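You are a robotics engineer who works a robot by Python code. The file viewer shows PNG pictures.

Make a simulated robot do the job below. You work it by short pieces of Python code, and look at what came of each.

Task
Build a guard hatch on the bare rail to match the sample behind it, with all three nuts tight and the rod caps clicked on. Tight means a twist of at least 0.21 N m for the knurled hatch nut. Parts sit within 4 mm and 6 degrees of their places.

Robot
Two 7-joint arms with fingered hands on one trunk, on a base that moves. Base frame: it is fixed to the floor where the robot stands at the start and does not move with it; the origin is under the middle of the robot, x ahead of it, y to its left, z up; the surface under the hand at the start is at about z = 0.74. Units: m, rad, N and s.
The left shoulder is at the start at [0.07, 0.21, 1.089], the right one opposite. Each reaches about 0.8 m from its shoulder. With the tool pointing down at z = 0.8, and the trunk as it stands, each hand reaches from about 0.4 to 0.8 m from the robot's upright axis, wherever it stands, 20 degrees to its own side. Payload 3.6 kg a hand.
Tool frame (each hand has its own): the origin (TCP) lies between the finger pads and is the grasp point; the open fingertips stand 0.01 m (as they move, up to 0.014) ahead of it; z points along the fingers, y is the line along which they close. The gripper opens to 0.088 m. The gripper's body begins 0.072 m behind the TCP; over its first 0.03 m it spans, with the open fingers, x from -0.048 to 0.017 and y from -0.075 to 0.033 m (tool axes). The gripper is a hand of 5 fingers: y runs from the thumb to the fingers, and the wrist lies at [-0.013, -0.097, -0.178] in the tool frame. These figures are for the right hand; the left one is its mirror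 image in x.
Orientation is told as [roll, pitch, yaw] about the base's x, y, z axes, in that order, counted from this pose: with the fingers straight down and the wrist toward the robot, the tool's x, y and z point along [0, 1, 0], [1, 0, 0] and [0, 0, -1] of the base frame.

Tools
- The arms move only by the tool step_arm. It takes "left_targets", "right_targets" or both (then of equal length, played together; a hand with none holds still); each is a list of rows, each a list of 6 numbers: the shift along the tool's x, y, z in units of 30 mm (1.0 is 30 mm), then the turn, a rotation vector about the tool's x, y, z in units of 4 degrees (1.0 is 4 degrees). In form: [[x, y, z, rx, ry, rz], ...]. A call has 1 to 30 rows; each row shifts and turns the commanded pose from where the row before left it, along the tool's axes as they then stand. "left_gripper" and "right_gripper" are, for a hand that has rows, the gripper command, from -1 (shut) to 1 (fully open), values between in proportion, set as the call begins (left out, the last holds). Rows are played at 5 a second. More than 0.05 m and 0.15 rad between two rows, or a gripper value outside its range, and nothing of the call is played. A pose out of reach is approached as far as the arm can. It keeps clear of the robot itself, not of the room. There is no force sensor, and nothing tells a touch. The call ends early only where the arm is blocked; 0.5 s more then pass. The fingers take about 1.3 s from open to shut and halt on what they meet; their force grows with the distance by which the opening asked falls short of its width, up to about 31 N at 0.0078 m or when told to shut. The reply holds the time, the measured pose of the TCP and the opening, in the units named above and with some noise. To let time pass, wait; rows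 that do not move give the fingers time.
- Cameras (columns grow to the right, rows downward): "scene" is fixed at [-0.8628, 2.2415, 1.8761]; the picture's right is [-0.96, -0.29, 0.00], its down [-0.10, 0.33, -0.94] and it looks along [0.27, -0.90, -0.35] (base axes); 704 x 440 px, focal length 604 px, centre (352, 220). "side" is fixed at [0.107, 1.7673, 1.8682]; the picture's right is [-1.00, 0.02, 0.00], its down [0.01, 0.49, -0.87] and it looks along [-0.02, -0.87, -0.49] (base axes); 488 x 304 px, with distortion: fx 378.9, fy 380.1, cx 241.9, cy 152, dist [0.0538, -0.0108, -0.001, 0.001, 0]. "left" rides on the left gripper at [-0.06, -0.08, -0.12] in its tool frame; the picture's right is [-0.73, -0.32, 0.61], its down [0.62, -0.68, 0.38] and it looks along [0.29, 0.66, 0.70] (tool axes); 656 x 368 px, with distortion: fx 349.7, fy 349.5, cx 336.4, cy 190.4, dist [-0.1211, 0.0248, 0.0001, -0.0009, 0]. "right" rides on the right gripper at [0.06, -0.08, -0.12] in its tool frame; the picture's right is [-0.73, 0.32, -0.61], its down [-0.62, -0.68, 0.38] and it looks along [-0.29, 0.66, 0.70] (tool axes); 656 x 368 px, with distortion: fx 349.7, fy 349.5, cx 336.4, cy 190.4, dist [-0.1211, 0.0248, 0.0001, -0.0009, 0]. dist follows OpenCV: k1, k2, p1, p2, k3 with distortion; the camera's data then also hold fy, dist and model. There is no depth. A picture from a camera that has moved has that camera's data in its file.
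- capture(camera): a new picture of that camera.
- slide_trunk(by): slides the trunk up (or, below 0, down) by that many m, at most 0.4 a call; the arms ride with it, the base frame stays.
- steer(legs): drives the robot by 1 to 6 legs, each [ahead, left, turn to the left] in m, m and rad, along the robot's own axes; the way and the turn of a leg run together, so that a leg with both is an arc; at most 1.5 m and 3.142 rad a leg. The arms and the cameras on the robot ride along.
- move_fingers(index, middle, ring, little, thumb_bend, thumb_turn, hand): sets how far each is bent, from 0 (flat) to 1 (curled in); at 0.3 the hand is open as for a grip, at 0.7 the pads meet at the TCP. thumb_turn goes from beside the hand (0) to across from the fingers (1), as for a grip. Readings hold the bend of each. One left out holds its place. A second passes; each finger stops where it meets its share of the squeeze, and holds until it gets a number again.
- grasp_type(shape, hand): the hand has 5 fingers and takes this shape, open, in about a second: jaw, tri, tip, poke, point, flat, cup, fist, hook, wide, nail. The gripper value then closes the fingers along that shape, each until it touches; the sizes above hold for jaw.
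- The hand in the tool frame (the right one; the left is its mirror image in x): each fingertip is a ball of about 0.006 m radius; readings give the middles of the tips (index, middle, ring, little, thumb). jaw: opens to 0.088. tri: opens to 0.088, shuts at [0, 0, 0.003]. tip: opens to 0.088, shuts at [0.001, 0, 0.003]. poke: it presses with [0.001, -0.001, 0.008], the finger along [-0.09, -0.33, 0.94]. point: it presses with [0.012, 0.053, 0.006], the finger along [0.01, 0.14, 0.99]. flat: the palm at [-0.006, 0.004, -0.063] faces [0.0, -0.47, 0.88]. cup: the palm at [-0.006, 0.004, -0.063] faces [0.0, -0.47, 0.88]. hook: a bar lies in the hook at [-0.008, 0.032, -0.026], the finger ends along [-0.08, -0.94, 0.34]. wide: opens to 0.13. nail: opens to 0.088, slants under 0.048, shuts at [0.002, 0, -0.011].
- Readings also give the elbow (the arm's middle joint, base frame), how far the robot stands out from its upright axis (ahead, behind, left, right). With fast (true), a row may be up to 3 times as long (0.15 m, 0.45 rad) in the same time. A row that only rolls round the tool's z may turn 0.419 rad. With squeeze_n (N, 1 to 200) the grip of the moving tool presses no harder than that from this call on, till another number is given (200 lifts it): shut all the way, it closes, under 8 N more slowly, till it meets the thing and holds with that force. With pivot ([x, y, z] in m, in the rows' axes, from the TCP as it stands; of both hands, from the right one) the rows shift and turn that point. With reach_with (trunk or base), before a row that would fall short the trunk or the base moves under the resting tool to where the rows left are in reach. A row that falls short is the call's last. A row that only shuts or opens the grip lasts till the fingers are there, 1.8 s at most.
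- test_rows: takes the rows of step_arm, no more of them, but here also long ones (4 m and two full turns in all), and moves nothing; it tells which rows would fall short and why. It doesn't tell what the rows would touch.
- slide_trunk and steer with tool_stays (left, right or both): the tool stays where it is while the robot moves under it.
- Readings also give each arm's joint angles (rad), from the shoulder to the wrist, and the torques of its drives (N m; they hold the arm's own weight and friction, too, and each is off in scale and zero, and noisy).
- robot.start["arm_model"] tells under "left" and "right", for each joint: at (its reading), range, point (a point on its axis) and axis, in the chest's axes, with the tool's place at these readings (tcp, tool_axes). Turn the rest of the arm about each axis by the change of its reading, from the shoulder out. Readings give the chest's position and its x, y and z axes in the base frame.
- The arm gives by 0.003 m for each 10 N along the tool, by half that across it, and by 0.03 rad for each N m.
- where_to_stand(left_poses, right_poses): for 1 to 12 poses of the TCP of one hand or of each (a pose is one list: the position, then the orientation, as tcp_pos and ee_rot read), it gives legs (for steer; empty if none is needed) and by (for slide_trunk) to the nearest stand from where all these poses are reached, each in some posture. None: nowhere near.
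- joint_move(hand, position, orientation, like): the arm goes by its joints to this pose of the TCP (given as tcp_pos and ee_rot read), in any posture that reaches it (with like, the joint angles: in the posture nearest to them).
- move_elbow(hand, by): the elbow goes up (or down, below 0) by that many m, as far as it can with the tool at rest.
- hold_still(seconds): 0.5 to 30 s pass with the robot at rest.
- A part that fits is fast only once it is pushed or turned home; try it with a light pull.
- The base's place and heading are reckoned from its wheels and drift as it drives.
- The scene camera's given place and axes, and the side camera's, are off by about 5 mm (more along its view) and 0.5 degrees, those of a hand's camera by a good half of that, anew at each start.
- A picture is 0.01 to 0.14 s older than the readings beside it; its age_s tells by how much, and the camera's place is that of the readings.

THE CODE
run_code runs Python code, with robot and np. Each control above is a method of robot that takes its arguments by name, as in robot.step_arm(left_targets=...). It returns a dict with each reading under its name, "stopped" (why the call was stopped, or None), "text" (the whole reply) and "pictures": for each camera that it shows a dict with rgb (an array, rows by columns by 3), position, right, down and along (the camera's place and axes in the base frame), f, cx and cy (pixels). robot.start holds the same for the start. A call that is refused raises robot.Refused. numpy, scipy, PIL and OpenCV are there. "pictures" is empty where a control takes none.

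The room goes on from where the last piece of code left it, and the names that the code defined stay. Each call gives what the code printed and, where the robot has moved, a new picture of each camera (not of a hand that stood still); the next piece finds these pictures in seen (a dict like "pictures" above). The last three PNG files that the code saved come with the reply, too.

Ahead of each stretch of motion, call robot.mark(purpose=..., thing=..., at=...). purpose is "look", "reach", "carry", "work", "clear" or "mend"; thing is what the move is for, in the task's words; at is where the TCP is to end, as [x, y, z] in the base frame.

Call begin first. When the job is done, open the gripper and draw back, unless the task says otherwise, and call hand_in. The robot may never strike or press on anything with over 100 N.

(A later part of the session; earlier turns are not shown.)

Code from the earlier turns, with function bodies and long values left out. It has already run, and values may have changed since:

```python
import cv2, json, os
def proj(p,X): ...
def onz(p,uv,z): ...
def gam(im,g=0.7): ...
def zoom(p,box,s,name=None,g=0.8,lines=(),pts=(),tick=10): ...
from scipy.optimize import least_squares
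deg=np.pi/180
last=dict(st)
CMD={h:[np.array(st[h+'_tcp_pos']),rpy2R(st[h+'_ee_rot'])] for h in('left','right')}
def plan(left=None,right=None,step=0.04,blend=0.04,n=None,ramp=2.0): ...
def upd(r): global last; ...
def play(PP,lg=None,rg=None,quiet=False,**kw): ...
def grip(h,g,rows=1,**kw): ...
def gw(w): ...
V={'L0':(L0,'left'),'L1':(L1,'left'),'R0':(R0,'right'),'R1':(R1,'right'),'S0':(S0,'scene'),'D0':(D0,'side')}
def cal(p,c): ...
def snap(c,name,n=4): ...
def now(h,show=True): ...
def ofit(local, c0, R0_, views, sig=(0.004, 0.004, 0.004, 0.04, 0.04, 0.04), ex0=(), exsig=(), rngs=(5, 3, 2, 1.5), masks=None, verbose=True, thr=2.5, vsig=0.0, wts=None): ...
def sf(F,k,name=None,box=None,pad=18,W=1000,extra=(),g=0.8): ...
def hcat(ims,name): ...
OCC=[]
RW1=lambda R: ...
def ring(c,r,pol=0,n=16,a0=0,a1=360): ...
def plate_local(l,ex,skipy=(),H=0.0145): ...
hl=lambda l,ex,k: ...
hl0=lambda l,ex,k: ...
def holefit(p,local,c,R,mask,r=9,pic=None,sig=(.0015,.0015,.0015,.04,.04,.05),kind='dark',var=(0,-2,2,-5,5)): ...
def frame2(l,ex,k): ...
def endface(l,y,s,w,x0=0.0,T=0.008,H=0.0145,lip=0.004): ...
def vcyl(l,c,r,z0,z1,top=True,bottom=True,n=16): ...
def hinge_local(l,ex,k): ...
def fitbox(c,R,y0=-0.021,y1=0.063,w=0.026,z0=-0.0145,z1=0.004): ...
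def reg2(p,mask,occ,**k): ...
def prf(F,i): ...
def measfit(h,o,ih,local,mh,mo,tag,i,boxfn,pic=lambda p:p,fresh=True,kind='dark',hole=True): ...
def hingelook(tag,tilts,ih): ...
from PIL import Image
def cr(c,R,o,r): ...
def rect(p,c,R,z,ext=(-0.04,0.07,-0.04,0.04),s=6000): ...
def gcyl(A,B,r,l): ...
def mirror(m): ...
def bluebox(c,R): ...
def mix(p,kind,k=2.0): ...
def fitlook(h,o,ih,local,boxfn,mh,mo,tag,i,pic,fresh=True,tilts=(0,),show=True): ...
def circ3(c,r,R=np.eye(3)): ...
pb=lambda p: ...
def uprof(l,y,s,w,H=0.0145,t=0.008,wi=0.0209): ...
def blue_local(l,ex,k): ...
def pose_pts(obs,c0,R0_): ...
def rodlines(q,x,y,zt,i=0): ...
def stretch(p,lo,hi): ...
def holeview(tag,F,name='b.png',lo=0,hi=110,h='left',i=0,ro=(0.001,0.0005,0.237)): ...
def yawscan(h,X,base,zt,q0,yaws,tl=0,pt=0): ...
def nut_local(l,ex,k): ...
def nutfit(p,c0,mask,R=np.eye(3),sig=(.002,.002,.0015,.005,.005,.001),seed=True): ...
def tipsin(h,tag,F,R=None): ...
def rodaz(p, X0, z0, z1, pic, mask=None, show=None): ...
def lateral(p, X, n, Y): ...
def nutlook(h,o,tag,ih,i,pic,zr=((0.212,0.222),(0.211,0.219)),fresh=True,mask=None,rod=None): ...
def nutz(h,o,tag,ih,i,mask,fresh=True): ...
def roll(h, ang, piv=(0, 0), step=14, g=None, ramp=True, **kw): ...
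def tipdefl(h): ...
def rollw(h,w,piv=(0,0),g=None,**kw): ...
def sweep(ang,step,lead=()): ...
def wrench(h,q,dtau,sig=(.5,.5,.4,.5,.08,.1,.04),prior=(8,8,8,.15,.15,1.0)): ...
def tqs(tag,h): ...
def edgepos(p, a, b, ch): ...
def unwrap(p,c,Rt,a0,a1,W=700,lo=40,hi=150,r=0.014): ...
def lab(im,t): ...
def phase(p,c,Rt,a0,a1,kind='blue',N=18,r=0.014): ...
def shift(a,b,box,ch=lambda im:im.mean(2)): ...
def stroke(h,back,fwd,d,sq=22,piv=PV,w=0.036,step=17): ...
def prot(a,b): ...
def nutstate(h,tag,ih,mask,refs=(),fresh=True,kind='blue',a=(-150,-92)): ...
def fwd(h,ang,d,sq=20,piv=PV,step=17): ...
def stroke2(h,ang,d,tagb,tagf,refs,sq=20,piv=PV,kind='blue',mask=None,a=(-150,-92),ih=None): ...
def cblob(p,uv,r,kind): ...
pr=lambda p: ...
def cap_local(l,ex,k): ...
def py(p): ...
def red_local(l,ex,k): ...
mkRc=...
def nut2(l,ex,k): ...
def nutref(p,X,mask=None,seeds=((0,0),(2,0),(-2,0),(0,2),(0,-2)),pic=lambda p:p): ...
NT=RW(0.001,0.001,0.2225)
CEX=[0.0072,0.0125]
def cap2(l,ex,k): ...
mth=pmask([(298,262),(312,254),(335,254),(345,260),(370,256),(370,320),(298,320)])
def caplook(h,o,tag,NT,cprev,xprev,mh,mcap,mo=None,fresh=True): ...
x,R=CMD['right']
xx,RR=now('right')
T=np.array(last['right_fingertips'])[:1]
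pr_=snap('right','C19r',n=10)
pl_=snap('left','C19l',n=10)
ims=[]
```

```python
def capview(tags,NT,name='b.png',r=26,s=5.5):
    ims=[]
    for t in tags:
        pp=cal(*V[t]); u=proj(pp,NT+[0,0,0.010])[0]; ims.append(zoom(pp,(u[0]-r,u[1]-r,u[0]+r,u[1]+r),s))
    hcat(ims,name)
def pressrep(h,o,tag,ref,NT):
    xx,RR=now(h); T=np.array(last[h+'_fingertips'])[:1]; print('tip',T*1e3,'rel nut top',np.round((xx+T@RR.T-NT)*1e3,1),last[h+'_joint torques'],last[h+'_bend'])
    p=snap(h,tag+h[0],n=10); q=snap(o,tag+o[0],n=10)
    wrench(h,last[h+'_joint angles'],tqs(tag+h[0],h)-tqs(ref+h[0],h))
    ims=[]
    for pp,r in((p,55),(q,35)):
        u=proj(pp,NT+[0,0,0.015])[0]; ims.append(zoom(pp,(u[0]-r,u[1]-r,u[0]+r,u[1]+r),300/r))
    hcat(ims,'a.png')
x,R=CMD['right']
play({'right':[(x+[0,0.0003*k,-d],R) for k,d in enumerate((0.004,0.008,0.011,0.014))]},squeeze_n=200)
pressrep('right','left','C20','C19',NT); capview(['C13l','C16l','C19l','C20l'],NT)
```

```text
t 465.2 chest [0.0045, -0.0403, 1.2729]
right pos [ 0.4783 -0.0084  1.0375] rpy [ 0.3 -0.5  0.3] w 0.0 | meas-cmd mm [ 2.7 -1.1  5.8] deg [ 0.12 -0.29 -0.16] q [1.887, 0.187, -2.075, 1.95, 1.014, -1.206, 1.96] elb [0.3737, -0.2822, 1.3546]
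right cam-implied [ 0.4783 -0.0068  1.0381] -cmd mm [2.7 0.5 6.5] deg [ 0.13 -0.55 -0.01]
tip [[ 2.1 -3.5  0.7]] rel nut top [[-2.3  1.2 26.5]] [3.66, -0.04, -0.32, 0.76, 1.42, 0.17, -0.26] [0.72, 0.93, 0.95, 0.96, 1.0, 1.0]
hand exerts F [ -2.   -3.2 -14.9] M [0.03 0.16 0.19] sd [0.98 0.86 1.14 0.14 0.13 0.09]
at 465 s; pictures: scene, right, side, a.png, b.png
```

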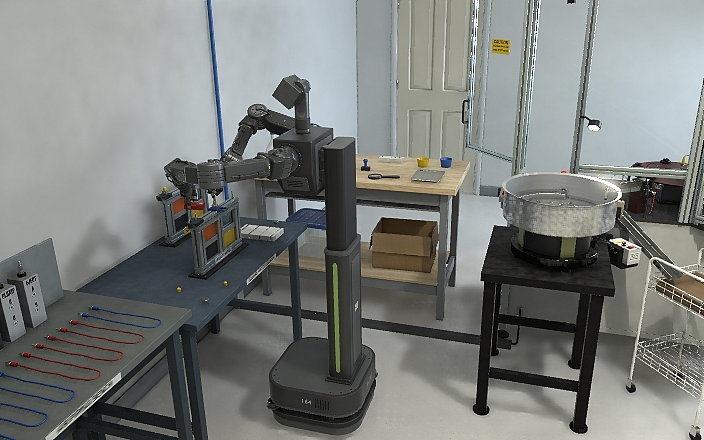

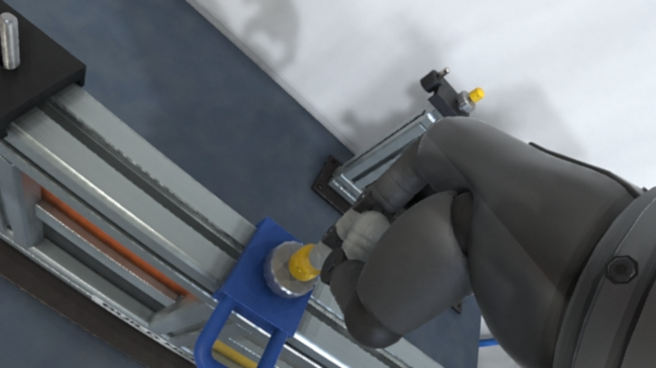

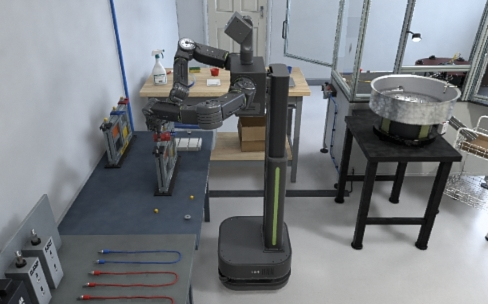

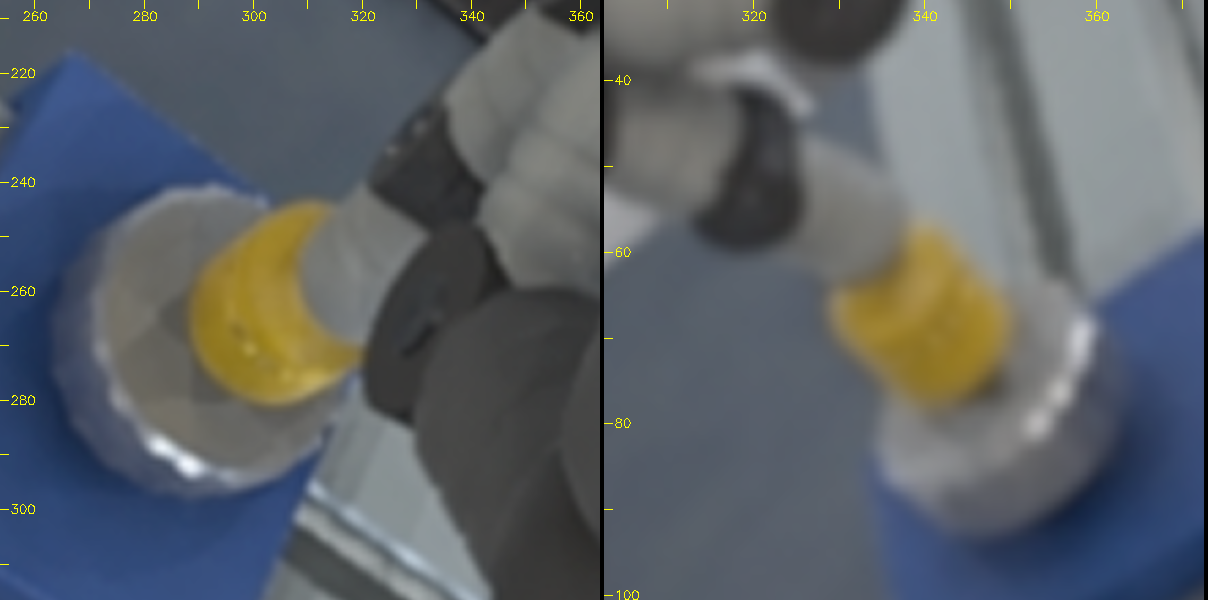

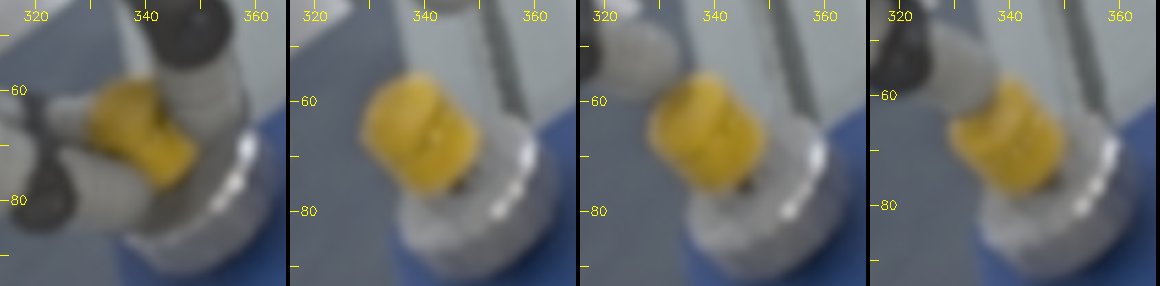

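```python
x,R=CMD['right']
play({'right':[(x+[0.001,-0.0003,-0.0025],R),(x+[0.002,-0.0005,-0.005],R)]})
pressrep('right','left','C21','C19',NT); capview(['C13l','C16l','C19l','C20l','C21l'],NT)
```

```text
t 466.2 chest [0.0037, -0.0394, 1.2725]
right pos [ 0.4817 -0.0077  1.0359] rpy [ 0.4 -0.6  0.4] w 0.0 | meas-cmd mm [4.1 0.1 9.2] deg [ 0.24 -0.46 -0.05] q [1.88, 0.187, -2.077, 1.936, 1.011, -1.199, 1.951] elb [0.3704, -0.2823, 1.3544]
right cam-implied [ 0.4816 -0.0087  1.0365] -cmd mm [ 4.  -0.9  9.8] deg [ 0.29 -0.44 -0.08]
tip [[ 2.7 -6.   0.5]] rel nut top [[-1.4 -0.1 25. ]] [0.78, -1.3, -3.31, 2.04, 2.34, 0.64, -0.33] [0.74, 0.93, 0.95, 0.96, 1.0, 1.0]
hand exerts F [ -3.2  -2.9 -23.2] M [0.06 0.2  0.23] sd [0.98 0.86 1.13 0.14 0.13 0.09]
at 466 s; pictures: scene, right, side, a.png, b.png
```

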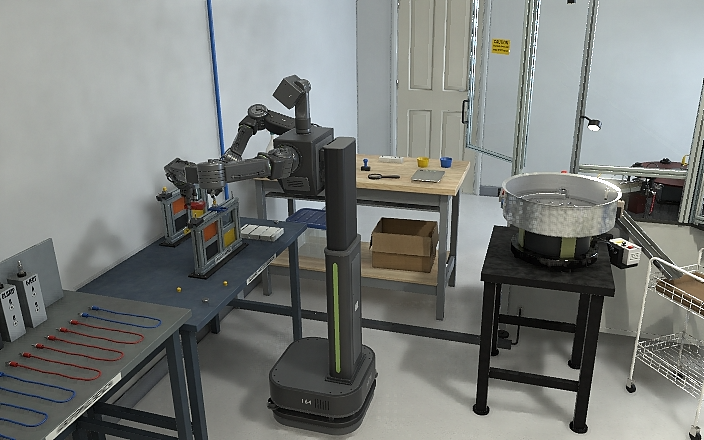

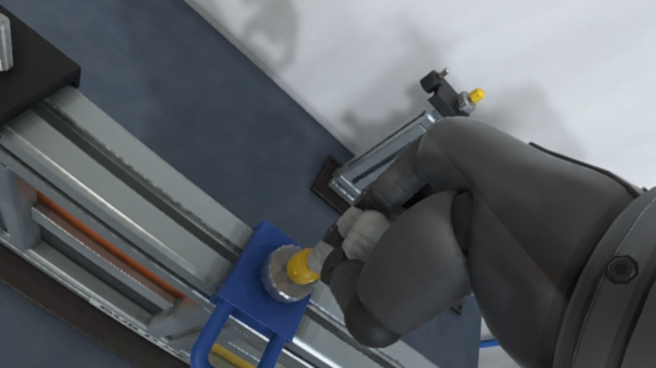

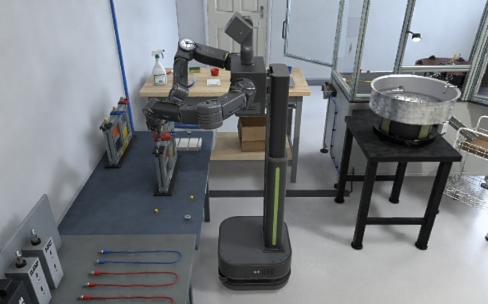

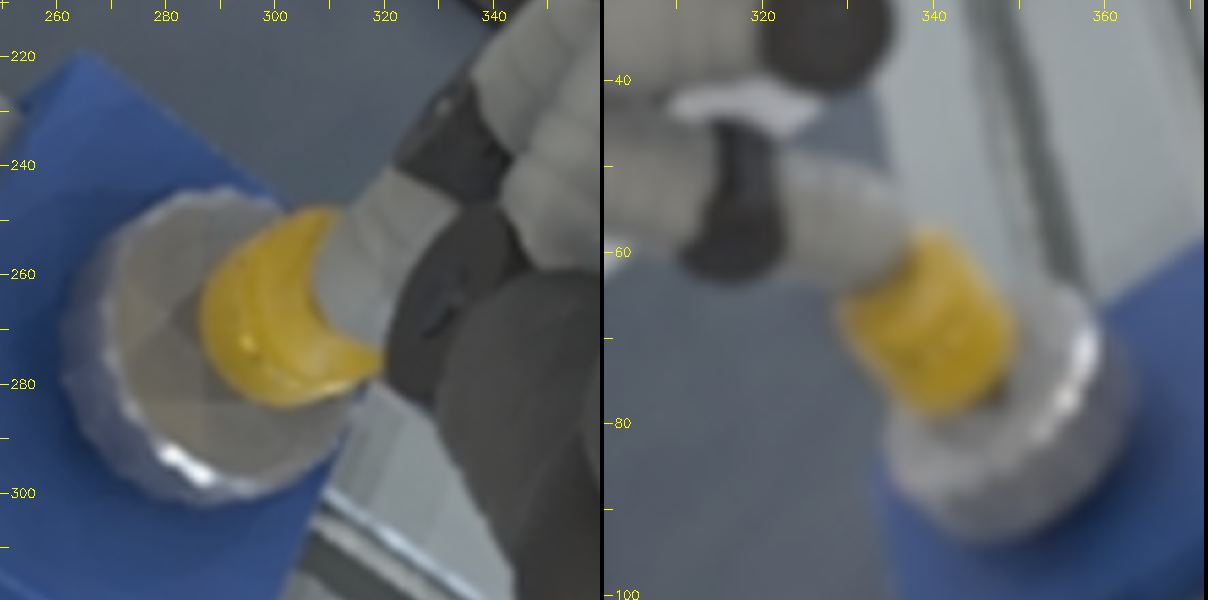

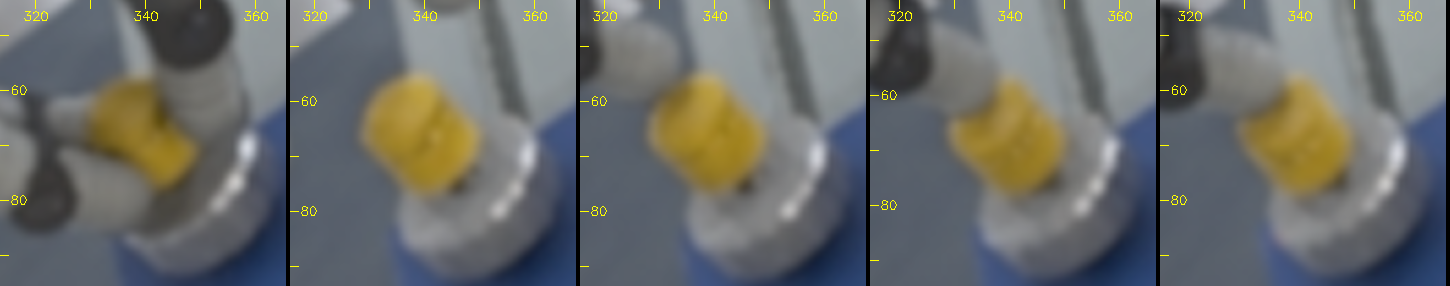

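```python
def capfit(tag,NT,h='right',o='left',mh=None,show=None,sig=(.002,.002,.002,.08,.08,.001)):
    p=cal(*V[tag+h[0]]); q=cal(*V[tag+o[0]]); OCC[:]=[]
    q1,_=nutref(p,NT,mh); q2,_=nutref(q,NT,None)
    F=ofit(cap2,NT+[0,0,0.004],np.eye(3),[py(q1),py(q2)],masks=[None,None],sig=sig,rngs=(3,2,1.5),thr=1.5,verbose=False)
    print(tag,'bottom',np.round((F['c']-NT)*1e3,1),'top',np.round((F['c']+F['R']@[0,0,0.0125]-NT)*1e3,1),'tilt',np.round(F['R'][:2,2]/deg,1))
    return [sf(F,0,W=300),sf(F,1,W=300)]
ims=[]
for t in('C16','C19','C20','C21'):
    a=capfit(t,NT); H=max(i.shape[0] for i in a); ims.append(np.concatenate([np.pad(i,((0,0),(0,300-i.shape[1]),(0,0))) for i in a],0))
hcat(ims,'a.png')
```

```text
nut ref: score 31 camera shift mm [-1.4  0.2 -0.8]
  nut ref: score 17 camera shift mm [-1.4  0.2 -1. ]
C16 bottom [ 0.1 -1.4  5.1] top [ 0.5 -1.5 17.5] tilt [ 1.5 -0.6]
  nut ref: score 32 camera shift mm [ 1.  -0.2  0.6]
  nut ref: score 16 camera shift mm [-1.3  0.2 -0.9]
C19 bottom [ 0.1 -0.8  5.6] top [ 0.4 -0.8 18.1] tilt [ 1.5 -0.2]
  nut ref: score 29 camera shift mm [-1.6 -0.7 -0.6]
  nut ref: score 17 camera shift mm [-1.3  0.4 -1.2]
C20 bottom [-0.6 -1.7  5.3] top [-0.4 -1.1 17.7] tilt [1.1 2.7]
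  nut ref: score 35 camera shift mm [-1.4  0.5 -1. ]
  nut ref: score 18 camera shift mm [-1.2  0.4 -1.2]
C21 bottom [ 0.1 -1.5  4.9] top [-0.1 -1.2 17.4] tilt [-0.9  1.4]
at 466 s; pictures: a.png
```

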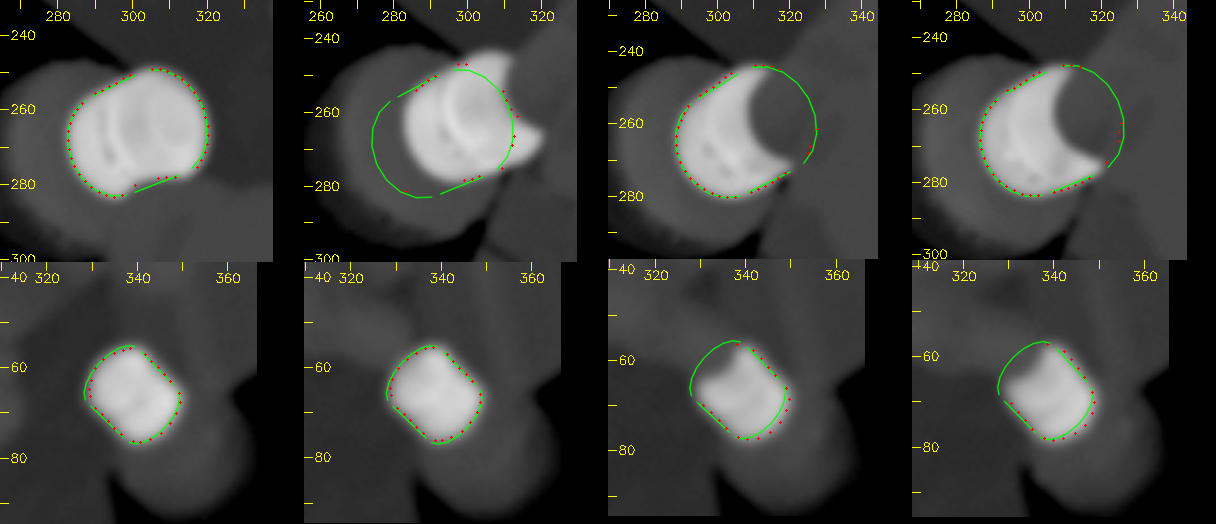

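```python
x,R=CMD['right']
play({'right':[(x+[0.001,0,-0.003],R),(x+[0.002,0,-0.006],R)]})
pressrep('right','left','C22','C19',NT); capview(['C16l','C19l','C20l','C21l','C22l'],NT); a=capfit('C22',NT)
```

```text
t 467.2 chest [-0.0003, -0.0403, 1.2743]
right pos [ 0.4819 -0.0077  1.0357] rpy [ 0.6 -0.5  0.3] w 0.0 | meas-cmd mm [ 2.3  0.1 15. ] deg [ 0.41 -0.35 -0.16] q [1.873, 0.188, -2.077, 1.923, 1.009, -1.19, 1.943] elb [0.3695, -0.2808, 1.3511]
right cam-implied [ 0.4815 -0.0081  1.036 ] -cmd mm [ 1.9 -0.3 15.3] deg [ 0.44 -0.26 -0.04]
tip [[ 3.1 -7.   0.1]] rel nut top [[-2.5  0.9 24.9]] [-2.03, -1.98, -8.23, 2.5, 2.84, 0.68, -0.36] [0.74, 0.93, 0.95, 0.96, 1.0, 1.0]
hand exerts F [ -0.1  -3.1 -35.2] M [0.11 0.14 0.22] sd [0.98 0.86 1.13 0.14 0.13 0.09]
  nut ref: score 35 camera shift mm [-1.   0.1 -0.6]
  nut ref: score 19 camera shift mm [-1.3  0.2 -1. ]
C22 bottom [ 0.2 -1.7  4.1] top [ 0.2 -1.4 16.6] tilt [-0.3  1.4]
at 467 s; pictures: scene, side, a.png, b.png
```

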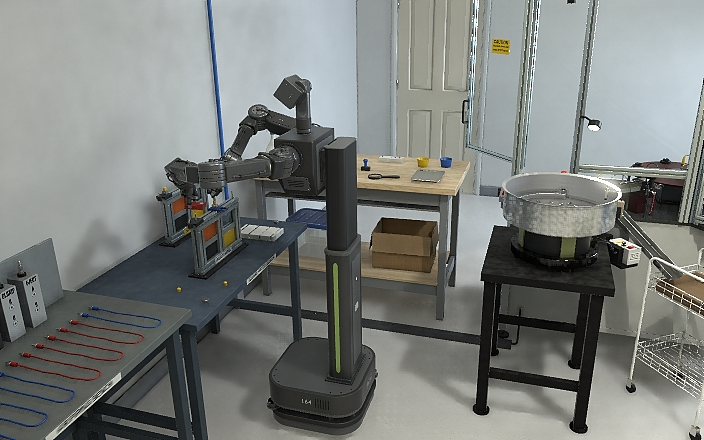

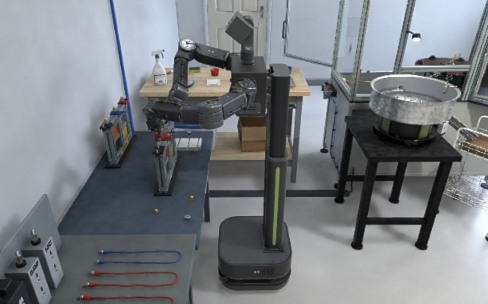

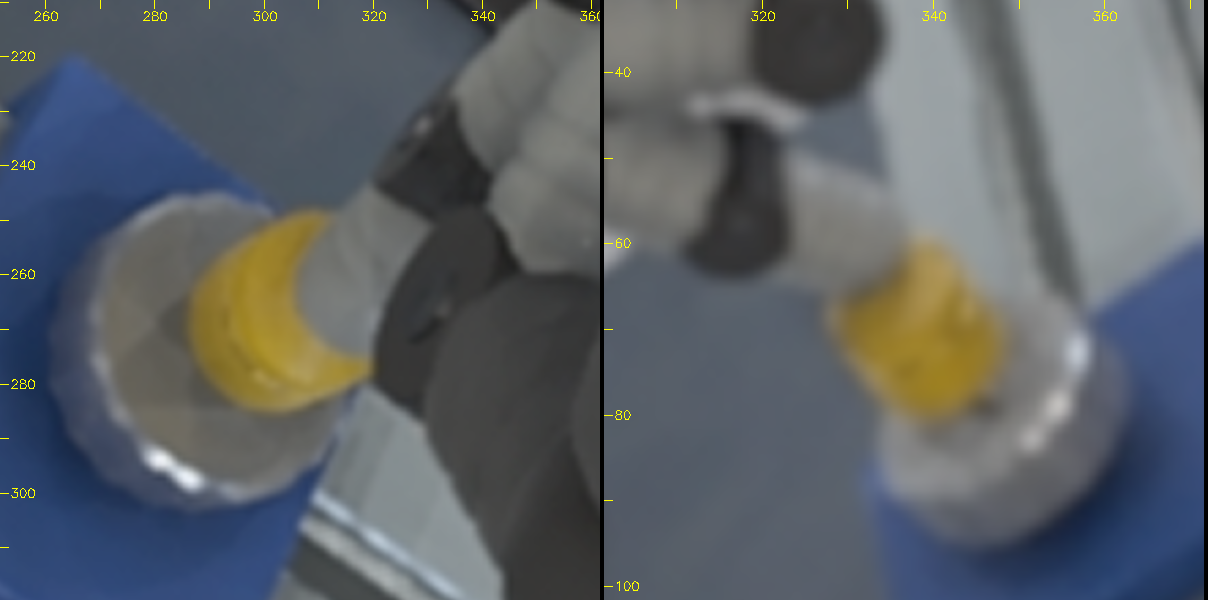

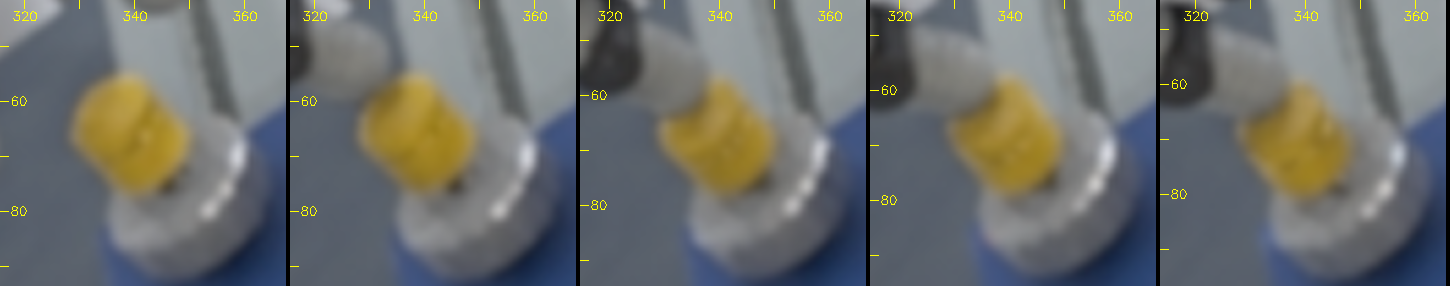

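```python
robot.mark(purpose='work',thing='rod cap on the middle rod: light pull',at=[0.476,-0.007,1.030])
x,R=CMD['right']
play(plan(right=[(np.array([0.4745,-0.0062,1.047]),R)],step=0.012,n=3),quiet=True)
pr_=snap('right','C23r',n=10); pl_=snap('left','C23l',n=10); a=capfit('C23',NT)
r=upd(robot.grasp_type(shape='tri',hand='right'))
x,R=CMD['right']
play({'right':[(x,R),(x,R),(x+[0,0,-0.002],R),(x+[0,0,-0.008],R),(x+[0,0,-0.015],R),(x+[0,0,-0.019],R)]},rg=gw(0.026))
xx,RR=now('right'); T=np.array(last['right_fingertips'])[[0,1,4]]; print(T*1e3); print((xx+T@RR.T-[0.4785,-0.007,1.011])*1e3)
pr_=snap('right','C24r',n=10); pl_=snap('left','C24l',n=10); a=capfit('C24',NT)
capview(['C16l','C19l','C22l','C23l','C24l'],NT)
```

```text
nut ref: score 32 camera shift mm [-0.9  0.7 -0.8]
  nut ref: score 18 camera shift mm [-1.4  0.6 -1.5]
C23 bottom [ 0.9 -1.4  3.6] top [ 1.2 -1.6 16.1] tilt [ 1.2 -1.2]
t 472.5 chest [0.0057, -0.041, 1.2735]
right pos [ 0.4793 -0.0075  1.0263] rpy [0.1 0.  0.5] w 0.0253 | meas-cmd mm [ 4.8 -1.3 -1.7] deg [-0.06  0.17  0.01] q [1.862, 0.175, -2.087, 1.939, 0.993, -1.206, 1.972] elb [0.3714, -0.2778, 1.3493]
right cam-implied [ 0.4788 -0.008   1.027 ] -cmd mm [ 4.3 -1.8 -1. ] deg [-0.15  0.04 -0.03]
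[[  6.5  18.5   3.9]
 [ -7.   19.2   2.7]
 [ -0.3 -19.    1.2]]
[[ 18.7687   5.6278  12.1203]
 [ 19.5654  -7.8672  13.3161]
 [-18.6861  -1.4493  14.734 ]]
  nut ref: score 26 camera shift mm [ 1.4 -0.3  1. ]
  nut ref: score 18 camera shift mm [-1.2  0.7 -1.6]
C24 bottom [0.7 0.  4.3] top [ 0.9  0.1 16.8] tilt [1.  0.1]
at 472 s; pictures: scene, right, left, side, b.png
```

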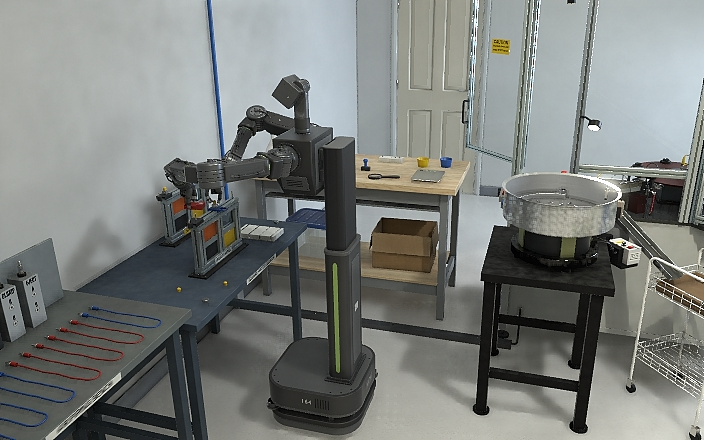

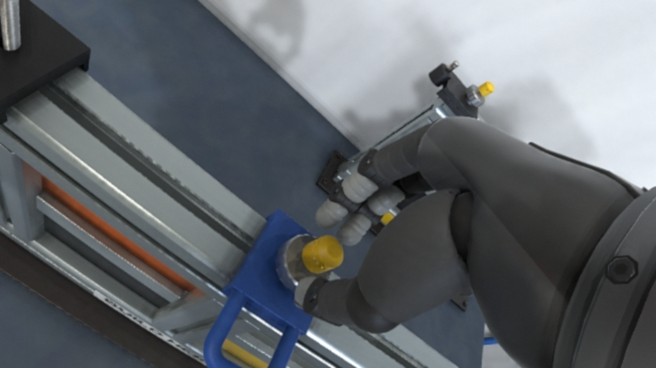

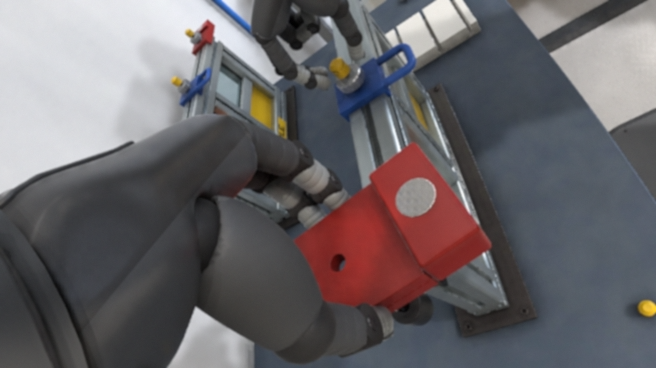

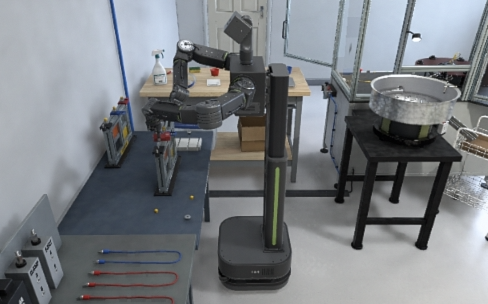

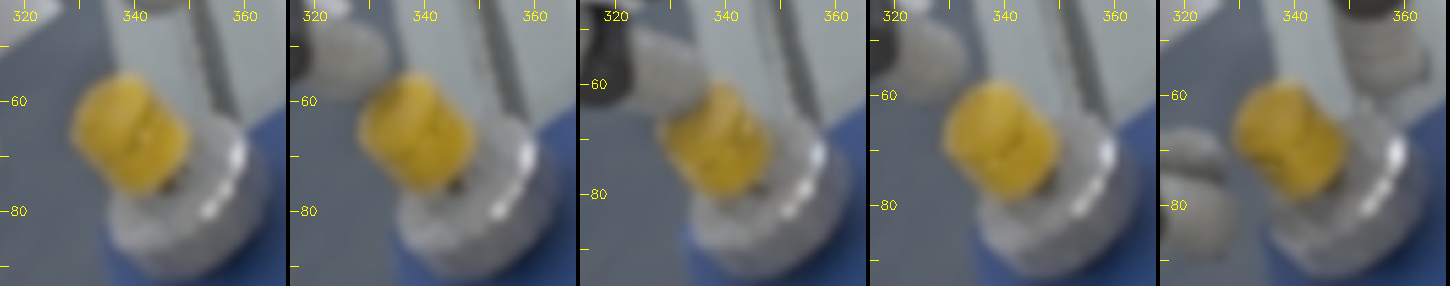

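```python
grip('right',-1,squeeze_n=5,quiet=True)
snap('right','C25r',n=4); snap('left','C25l',n=8); print(last['right_fingertips'],last['right_joint torques'])
x,R=CMD['right']
play({'right':[(x+[0,0,0.003],R),(x+[0,0,0.006],R),(x+[0,0,0.008],R)]})
pressrep('right','left','C26','C25',NT); print(last['right_fingertips'])
capview(['C23l','C24l','C25l','C26l'],NT)
```

```text
[[0.0083, 0.0088, 0.004], [-0.0069, 0.0099, 0.0031], [-0.021, -0.0064, -0.048], [-0.0309, -0.0073, -0.0534], [-0.0008, -0.0116, 0.0021]] [8.56, 0.46, 6.32, -0.96, -0.42, -0.1, 0.06]
t 474.9 chest [0.0054, -0.0409, 1.2735]
right pos [ 0.4772 -0.0063  1.0356] rpy [0.1 0.  0.5] w 0.0075 | meas-cmd mm [ 2.7 -0.1 -0.4] deg [-0.06  0.17  0.01] q [1.876, 0.182, -2.073, 1.948, 1.012, -1.213, 1.96] elb [0.3709, -0.2793, 1.3521]
right cam-implied [ 0.4774 -0.0071  1.0347] -cmd mm [ 2.9 -0.9 -1.3] deg [-0.14  0.09 -0.03]
tip [[8.4 7.2 3.7]] rel nut top [[ 7.5  7.3 20.1]] [9.01, 1.13, 6.59, -1.22, -0.34, -0.1, 0.01] [0.67, 0.68, 1.0, 1.0, 0.65, 1.0]
hand exerts F [-0.5 -0.8  1.4] M [0.05 0.1  0.07] sd [0.97 0.86 1.14 0.14 0.13 0.09]
[[0.0084, 0.0072, 0.0037], [-0.0073, 0.0087, 0.0022], [-0.0215, -0.006, -0.0524], [-0.0311, -0.0051, -0.0568], [0.0002, -0.011, 0.0019]]
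at 475 s; pictures: scene, right, side, a.png, b.png
```

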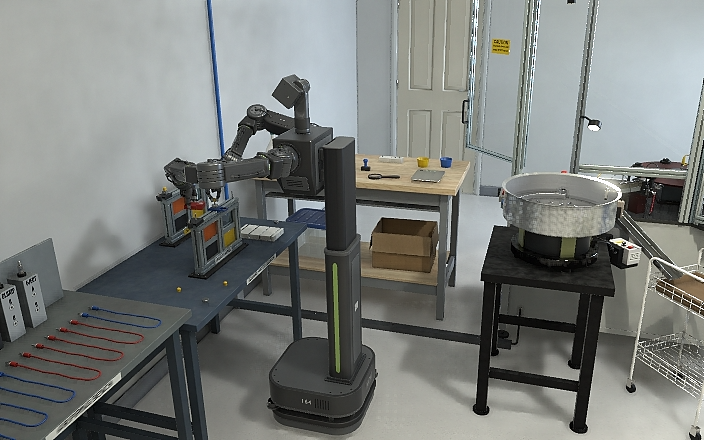

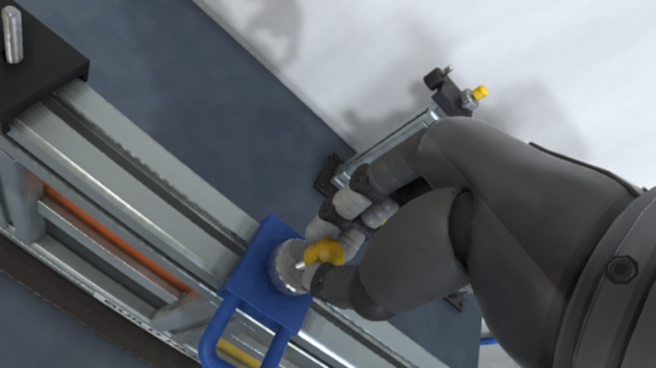

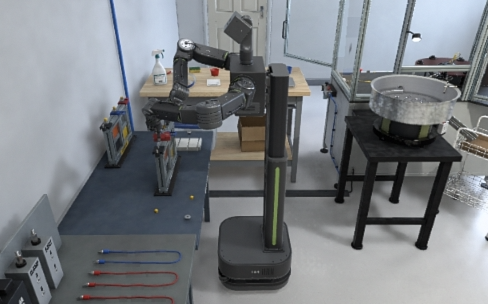

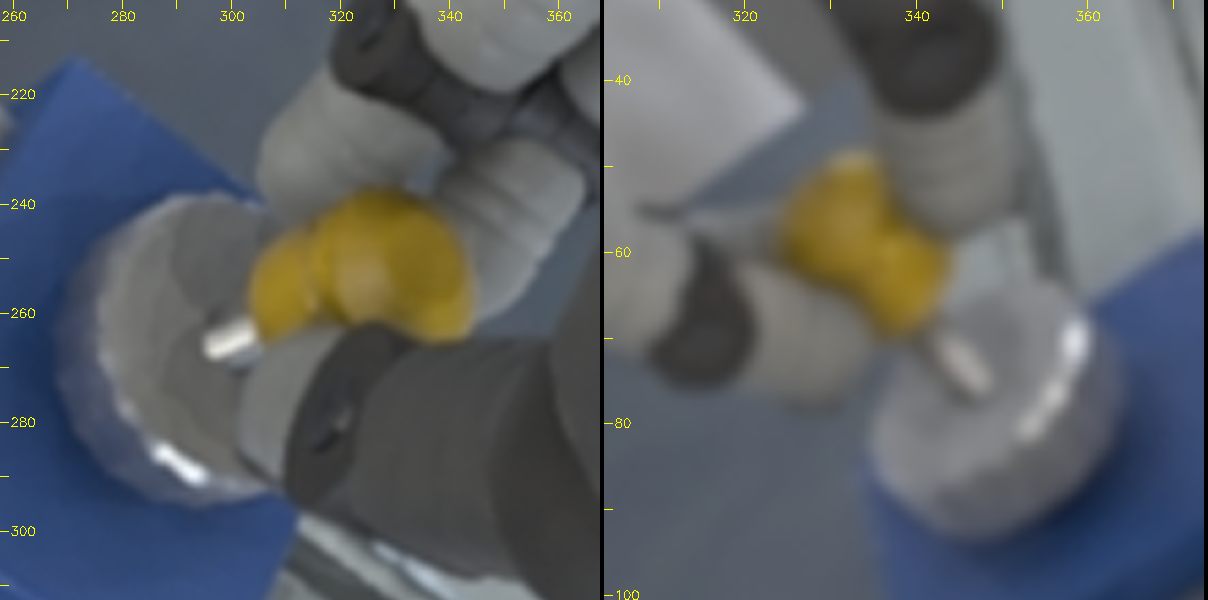

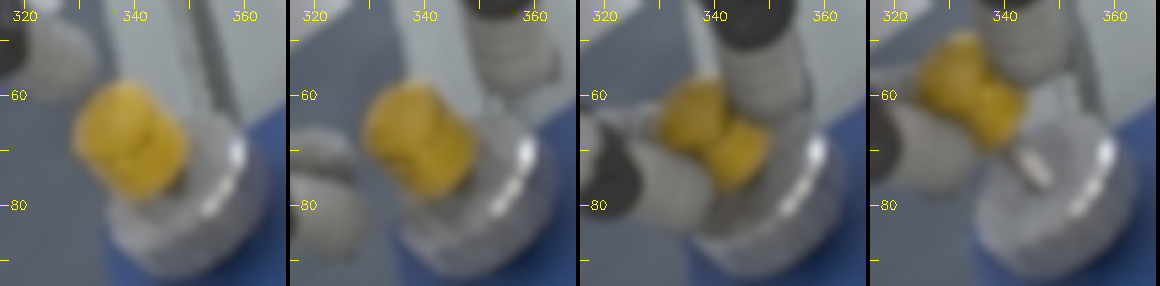

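```python
def regimg(ref,p,box,mask=None):
    x0,y0,x1,y1=box
    A=ref['rgb'].astype(np.float32).mean(2); B=p['rgb'].astype(np.float32).mean(2)
    M=np.zeros(A.shape,np.uint8); M[y0:y1,x0:x1]=1
    if mask is not None: M&=mask
    ys,xs=np.nonzero(M); A3=cv2.GaussianBlur(ref['rgb'].astype(np.float32),(0,0),0.7); B3=cv2.GaussianBlur(p['rgb'].astype(np.float32),(0,0),0.7)
    a=A3[ys,xs]
    def res(t):
        b=cv2.remap(B3,(xs+t[0]).astype(np.float32)[None],(ys+t[1]).astype(np.float32)[None],cv2.INTER_CUBIC)[0]
        b=np.stack([map_coordinates(B3[...,k],[ys+t[1],xs+t[0]],order=1) for k in range(3)],1)
        return (b*t[2]-a).ravel()
    t0=proj(p,NT)[0]-proj(ref,NT)[0]
    s=least_squares(res,[t0[0],t0[1],1.0],diff_step=None,x_scale=[1,1,0.1],loss='soft_l1',f_scale=3,jac='3-point')
    return s.x[:2]
from scipy.ndimage import map_coordinates
ref=cal(*V['C16l']); u0=proj(ref,NT)[0]; ax=proj(ref,NT+[0,0,0.01])[0]-u0; mmpx=10/np.linalg.norm(ax); ax/=np.linalg.norm(ax); nx=np.array([-ax[1],ax[0]]); print(u0,ax,mmpx)
M=np.zeros((368,656),np.uint8); cv2.fillPoly(M,[np.array([(338,86),(352,80),(358,66),(385,55),(400,85),(350,115),(338,105)])],1)
tags=['C9','C10','C11','C12','C13','C14','C15','C16','C17','C18','C19','C20','C21','C22','C23','C24','C25','C26']
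ims=[]
for t in tags:
    p=cal(*V[t+'l']); d=regimg(ref,p,(300,40,420,130),M)
    Y=p['rgb'].astype(np.float32); Yl=(Y[...,0]+Y[...,1])/2-Y[...,2]
    s=np.arange(-10,30,0.1); w=np.arange(-10,10,0.1)
    P=u0+d+s[:,None,None]*ax+w[None,:,None]*nx; G=map_coordinates(Yl,[P[...,1],P[...,0]],order=3)
    pk=G[:,70:130].mean(1); 
    i0=np.argmax(pk>0.5*pk[:np.argmax(pk>0.5*pk.max())+40].max()); i1=len(pk)-1-np.argmax(pk[::-1]>0.5*pk.max())
    row=G[i0+30:i0+45].mean(0); wc=(row*w*(row>0.3*row.max())).sum()/(row*(row>0.3*row.max())).sum()
    print(t,'shift',np.round(d,2),'low edge mm',round(s[i0]*mmpx,2),'top edge',round(s[i1]*mmpx,2),'lat px',round(wc,2))
    Gc=np.stack([map_coordinates(Y[...,k],[P[::-2,::2,1],P[::-2,::2,0]],order=3) for k in range(3)],2).clip(0,255).astype(np.uint8); ims.append(gam(Gc,0.8))
Image.fromarray(np.concatenate([np.concatenate(ims[:9],1),np.concatenate(ims[9:],1)],0)).resize((1350,600)).save('a.png')
```

```text
[348.3319  74.2782] [-0.6886 -0.7252] 1.072060777180137
C9 shift [-0.06  0.17] low edge mm 9.01 top edge 29.8 lat px -0.0
C10 shift [-0.01  0.45] low edge mm 4.4 top edge 24.98 lat px -0.85
C11 shift [0.05 0.41] low edge mm 2.14 top edge 22.73 lat px -0.44
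C12 shift [-0.17  0.64] low edge mm 2.04 top edge 21.98 lat px -0.56
C13 shift [-0.16  0.83] low edge mm 1.39 top edge 21.98 lat px -1.14
C14 shift [ 0.2  -0.09] low edge mm 1.29 top edge 21.87 lat px -0.51
C15 shift [0.04 0.84] low edge mm 6.11 top edge 27.02 lat px -0.77
C16 shift [0. 0.] low edge mm 2.36 top edge 23.48 lat px -0.58
C17 shift [-0.15 -0.  ] low edge mm 2.25 top edge 16.19 lat px -0.4
C18 shift [-0.12  0.06] low edge mm 3.0 top edge 21.66 lat px -0.71
C19 shift [-0.12  0.01] low edge mm 3.11 top edge 23.26 lat px -0.69
C20 shift [-0.79  0.52] low edge mm 0.86 top edge 18.44 lat px -0.36
C21 shift [-1.    1.17] low edge mm 0.86 top edge 18.23 lat px -0.95
C22 shift [-1.81  2.7 ] low edge mm 1.07 top edge 18.01 lat px -1.65
C23 shift [-0.06  0.62] low edge mm 1.29 top edge 22.08 lat px -1.52
C24 shift [-0.17  0.47] low edge mm 1.39 top edge 22.3 lat px -1.67
C25 shift [-0.18  0.48] low edge mm 1.82 top edge 22.19 lat px 0.26
C26 shift [-0.27  0.69] low edge mm 11.36 top edge 32.05 lat px 1.29
at 475 s; pictures: a.png
```

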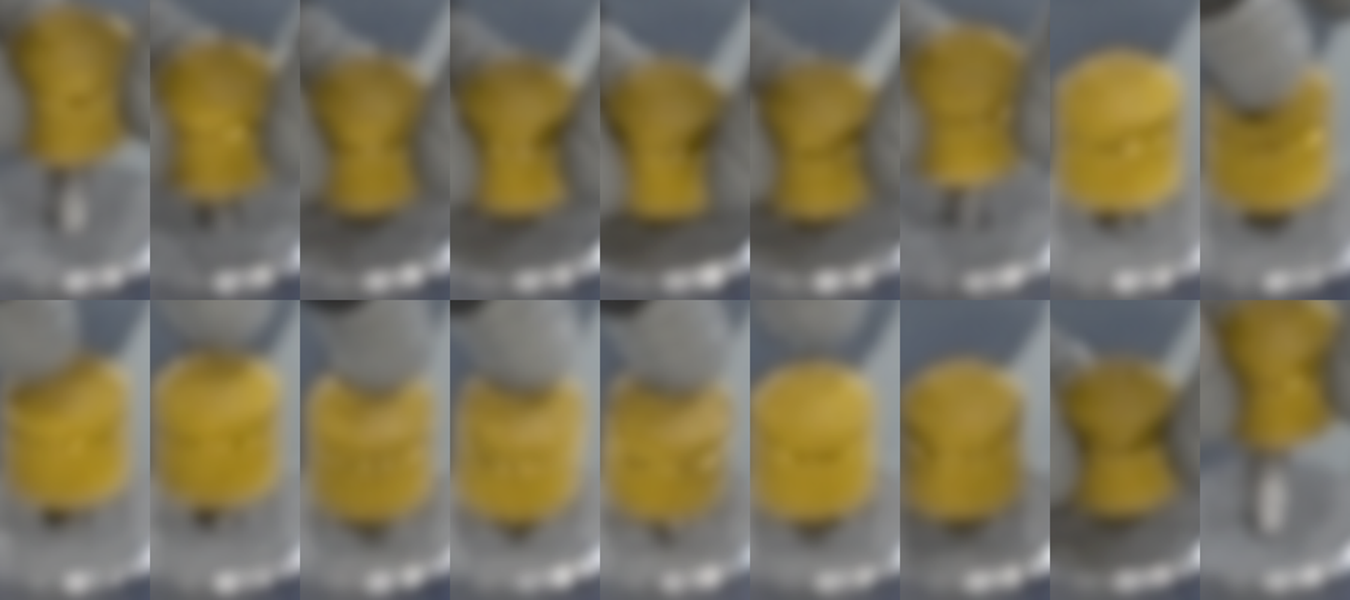

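```python
ps=snap('right','S30r',n=40); pl2=snap('left','S30l',n=40)
hcat([zoom(ps,(415,55,505,135),8),zoom(pl2,(160,15,230,110),6.7)],'a.png')
print(last['time_s'])
```

```text
474.9
at 475 s; pictures: a.png
```

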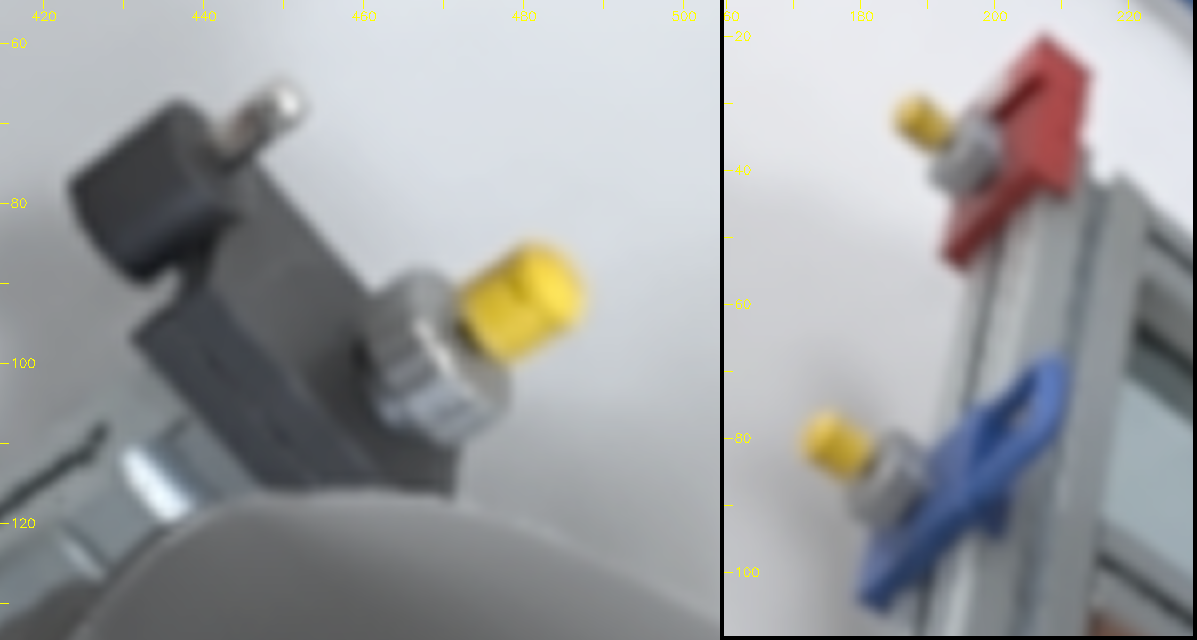

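```python
def rect(p,X,z0=-0.02,z1=0.028,w=0.02,s=10000,lines=()):
    d=X[:2]-p['position'][:2]; n=np.r_[d[1],-d[0],0]/np.linalg.norm(d)
    zs=np.arange(z1,z0,-1/s); ws=np.arange(-w,w,1/s)
    P=X+ws[None,:,None]*n+zs[:,None,None]*np.array([0,0,1.0]); uv=proj(p,P.reshape(-1,3)).reshape(len(zs),len(ws),2).astype(np.float32)
    im=cv2.remap(p['rgb'],uv[...,0],uv[...,1],cv2.INTER_CUBIC); im=np.ascontiguousarray(gam(np.clip(im,0,255).astype(np.uint8),0.9))
    for z in np.arange(np.ceil(z0/0.005)*0.005,z1,0.005):
        r=int((z1-z)*s); cv2.line(im,(0,r),(10,r),(255,0,0),1); cv2.putText(im,str(int(round(z*1e3))),(12,r+4),0,0.4,(255,0,0),1)
    m=np.r_[d,0]/np.linalg.norm(d)
    for L,col in lines:
        L=np.array(L); v=L-p['position']; t=((X-p['position'])@m)/(v@m); Q=p['position']+v*t[:,None]-X
        cv2.polylines(im,[np.round(np.c_[(Q@n+w)*s,(z1-Q[:,2])*s]*16).astype(np.int32)],False,col,1,cv2.LINE_AA,4)
    return im
XS=onz(ps,(470.5,97.5),1.011); print(XS,np.linalg.norm(XS-ps['position']))
OCC[:]=[]
FSn=ofit(nut2,XS,np.eye(3),[ps],sig=(.004,.004,.001,.003,.003,.001),rngs=(3,2,1.5),thr=1.5)
XS=FSn['c']
FSc=ofit(cap2,XS+[0,0,0.004],np.eye(3),[py(ps)],sig=(.0005,.0005,.003,.003,.003,.001),ex0=CEX,exsig=(0.0005,0.002),rngs=(3,2,1.5),thr=1.5)
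print('sample cap rel nut',np.round((FSc['c']-XS)*1e3,1),FSc['ex'])
def LN(X,zb): return [(circ3(X,0.0132),(0,255,0)),(circ3(X+[0,0,-0.0095],0.0135),(0,255,0)),(circ3(X+[0,0,zb],0.0072),(255,0,0)),(circ3(X+[0,0,zb+0.0125],0.0072),(255,0,0))]
ims=[rect(ps,XS,lines=LN(XS,0.004)),rect(ps,XS)]
q,_=nutref(cal(*V['C23l']),NT); ims+=[rect(q,NT,lines=LN(NT,0.004))]
hcat(ims,'a.png'); hcat([sf(FSn,0,W=500),sf(FSc,0,W=500)],'b.png')
```

```text
[ 0.8055 -0.1154  1.011 ] 0.46780978571492754
c [ 0.8084 -0.1169  1.0116] rot deg [-0.  0.  0.] ex [] | sd mm [2.52 1.36 0.83] deg [0.17 0.17 0.06] [] [(24, 0.65)] 
c [ 0.8084 -0.1171  1.0168] rot deg [ 0. -0. -0.] ex [0.0071 0.0125] | sd mm [0.49 0.43 0.66] deg [0.17 0.17 0.06] [0.42 0.92] [(24, 0.3)] 
sample cap rel nut [-0.1 -0.2  5.2] [0.0071 0.0125]
  nut ref: score 18 camera shift mm [-1.4  0.6 -1.5]
at 475 s; pictures: a.png, b.png
```

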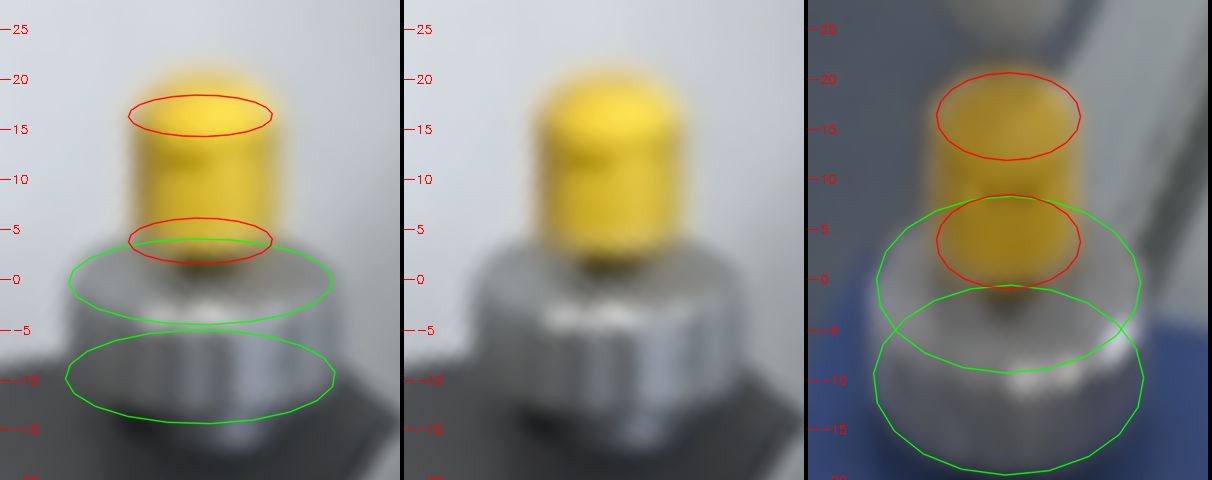

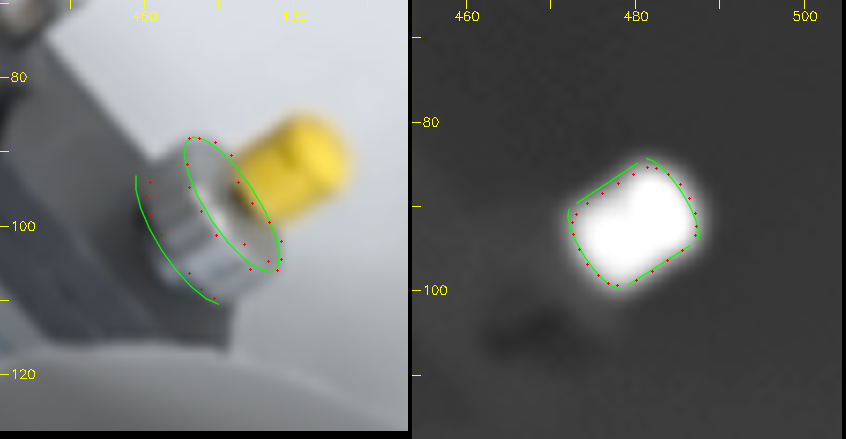

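```python
FD=caplook('right','left','C27',NT,NT+[0,-0.001,0.014],now('right',False)[0],mkRc,mth); print(last['right_fingertips'])
q,_=nutref(cal(*V['C27l']),NT); q1,_=nutref(cal(*V['C27r']),NT,mkRc); q9,_=nutref(cal(*V['C9r']),NT,mkRc); q8,_=nutref(cal(*V['C9l']),NT)
hcat([rect(q,NT,z0=-0.01,z1=0.04,w=0.015),rect(q8,NT,z0=-0.01,z1=0.04,w=0.015),rect(q1,NT,z0=-0.01,z1=0.04,w=0.015),rect(q9,NT,z0=-0.01,z1=0.04,w=0.015)],'b.png'); print(q['position']-NT,q1['position']-NT)
```

```text
right cam-implied [ 0.4774 -0.0071  1.0347] -cmd mm [ 2.9 -0.9 -1.3] deg [-0.14  0.09 -0.03]
  nut ref: score 31 camera shift mm [-1.3  0.1 -0.8]
  nut ref: score 21 camera shift mm [-1.5  0.4 -1.4]
c [ 0.4761 -0.0078  1.0245] rot deg [-0.96  0.34 -0.  ] ex [] | sd mm [0.59 0.41 0.58] deg [2.39 2.62 0.06] [] [(25, 0.33), (17, 0.52)] 
pred [ 0. -1. 14.] fit [-0.9 -1.9 13.5] tq [9.01, 1.13, 6.59, -1.22, -0.34, -0.1, 0.01]
[[0.0084, 0.0072, 0.0037], [-0.0073, 0.0087, 0.0022], [-0.0215, -0.006, -0.0524], [-0.0311, -0.0051, -0.0568], [0.0002, -0.011, 0.0019]]
  nut ref: score 21 camera shift mm [-1.5  0.4 -1.4]
  nut ref: score 31 camera shift mm [-1.3  0.1 -0.8]
  nut ref: score 28 camera shift mm [-1.6  0.6 -1.2]
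  nut ref: score 19 camera shift mm [-1.6  0.1 -0.9]
[-0.0926  0.2622  0.1856] [-0.084   0.0588  0.1455]
at 475 s; pictures: a.png, b.png
```

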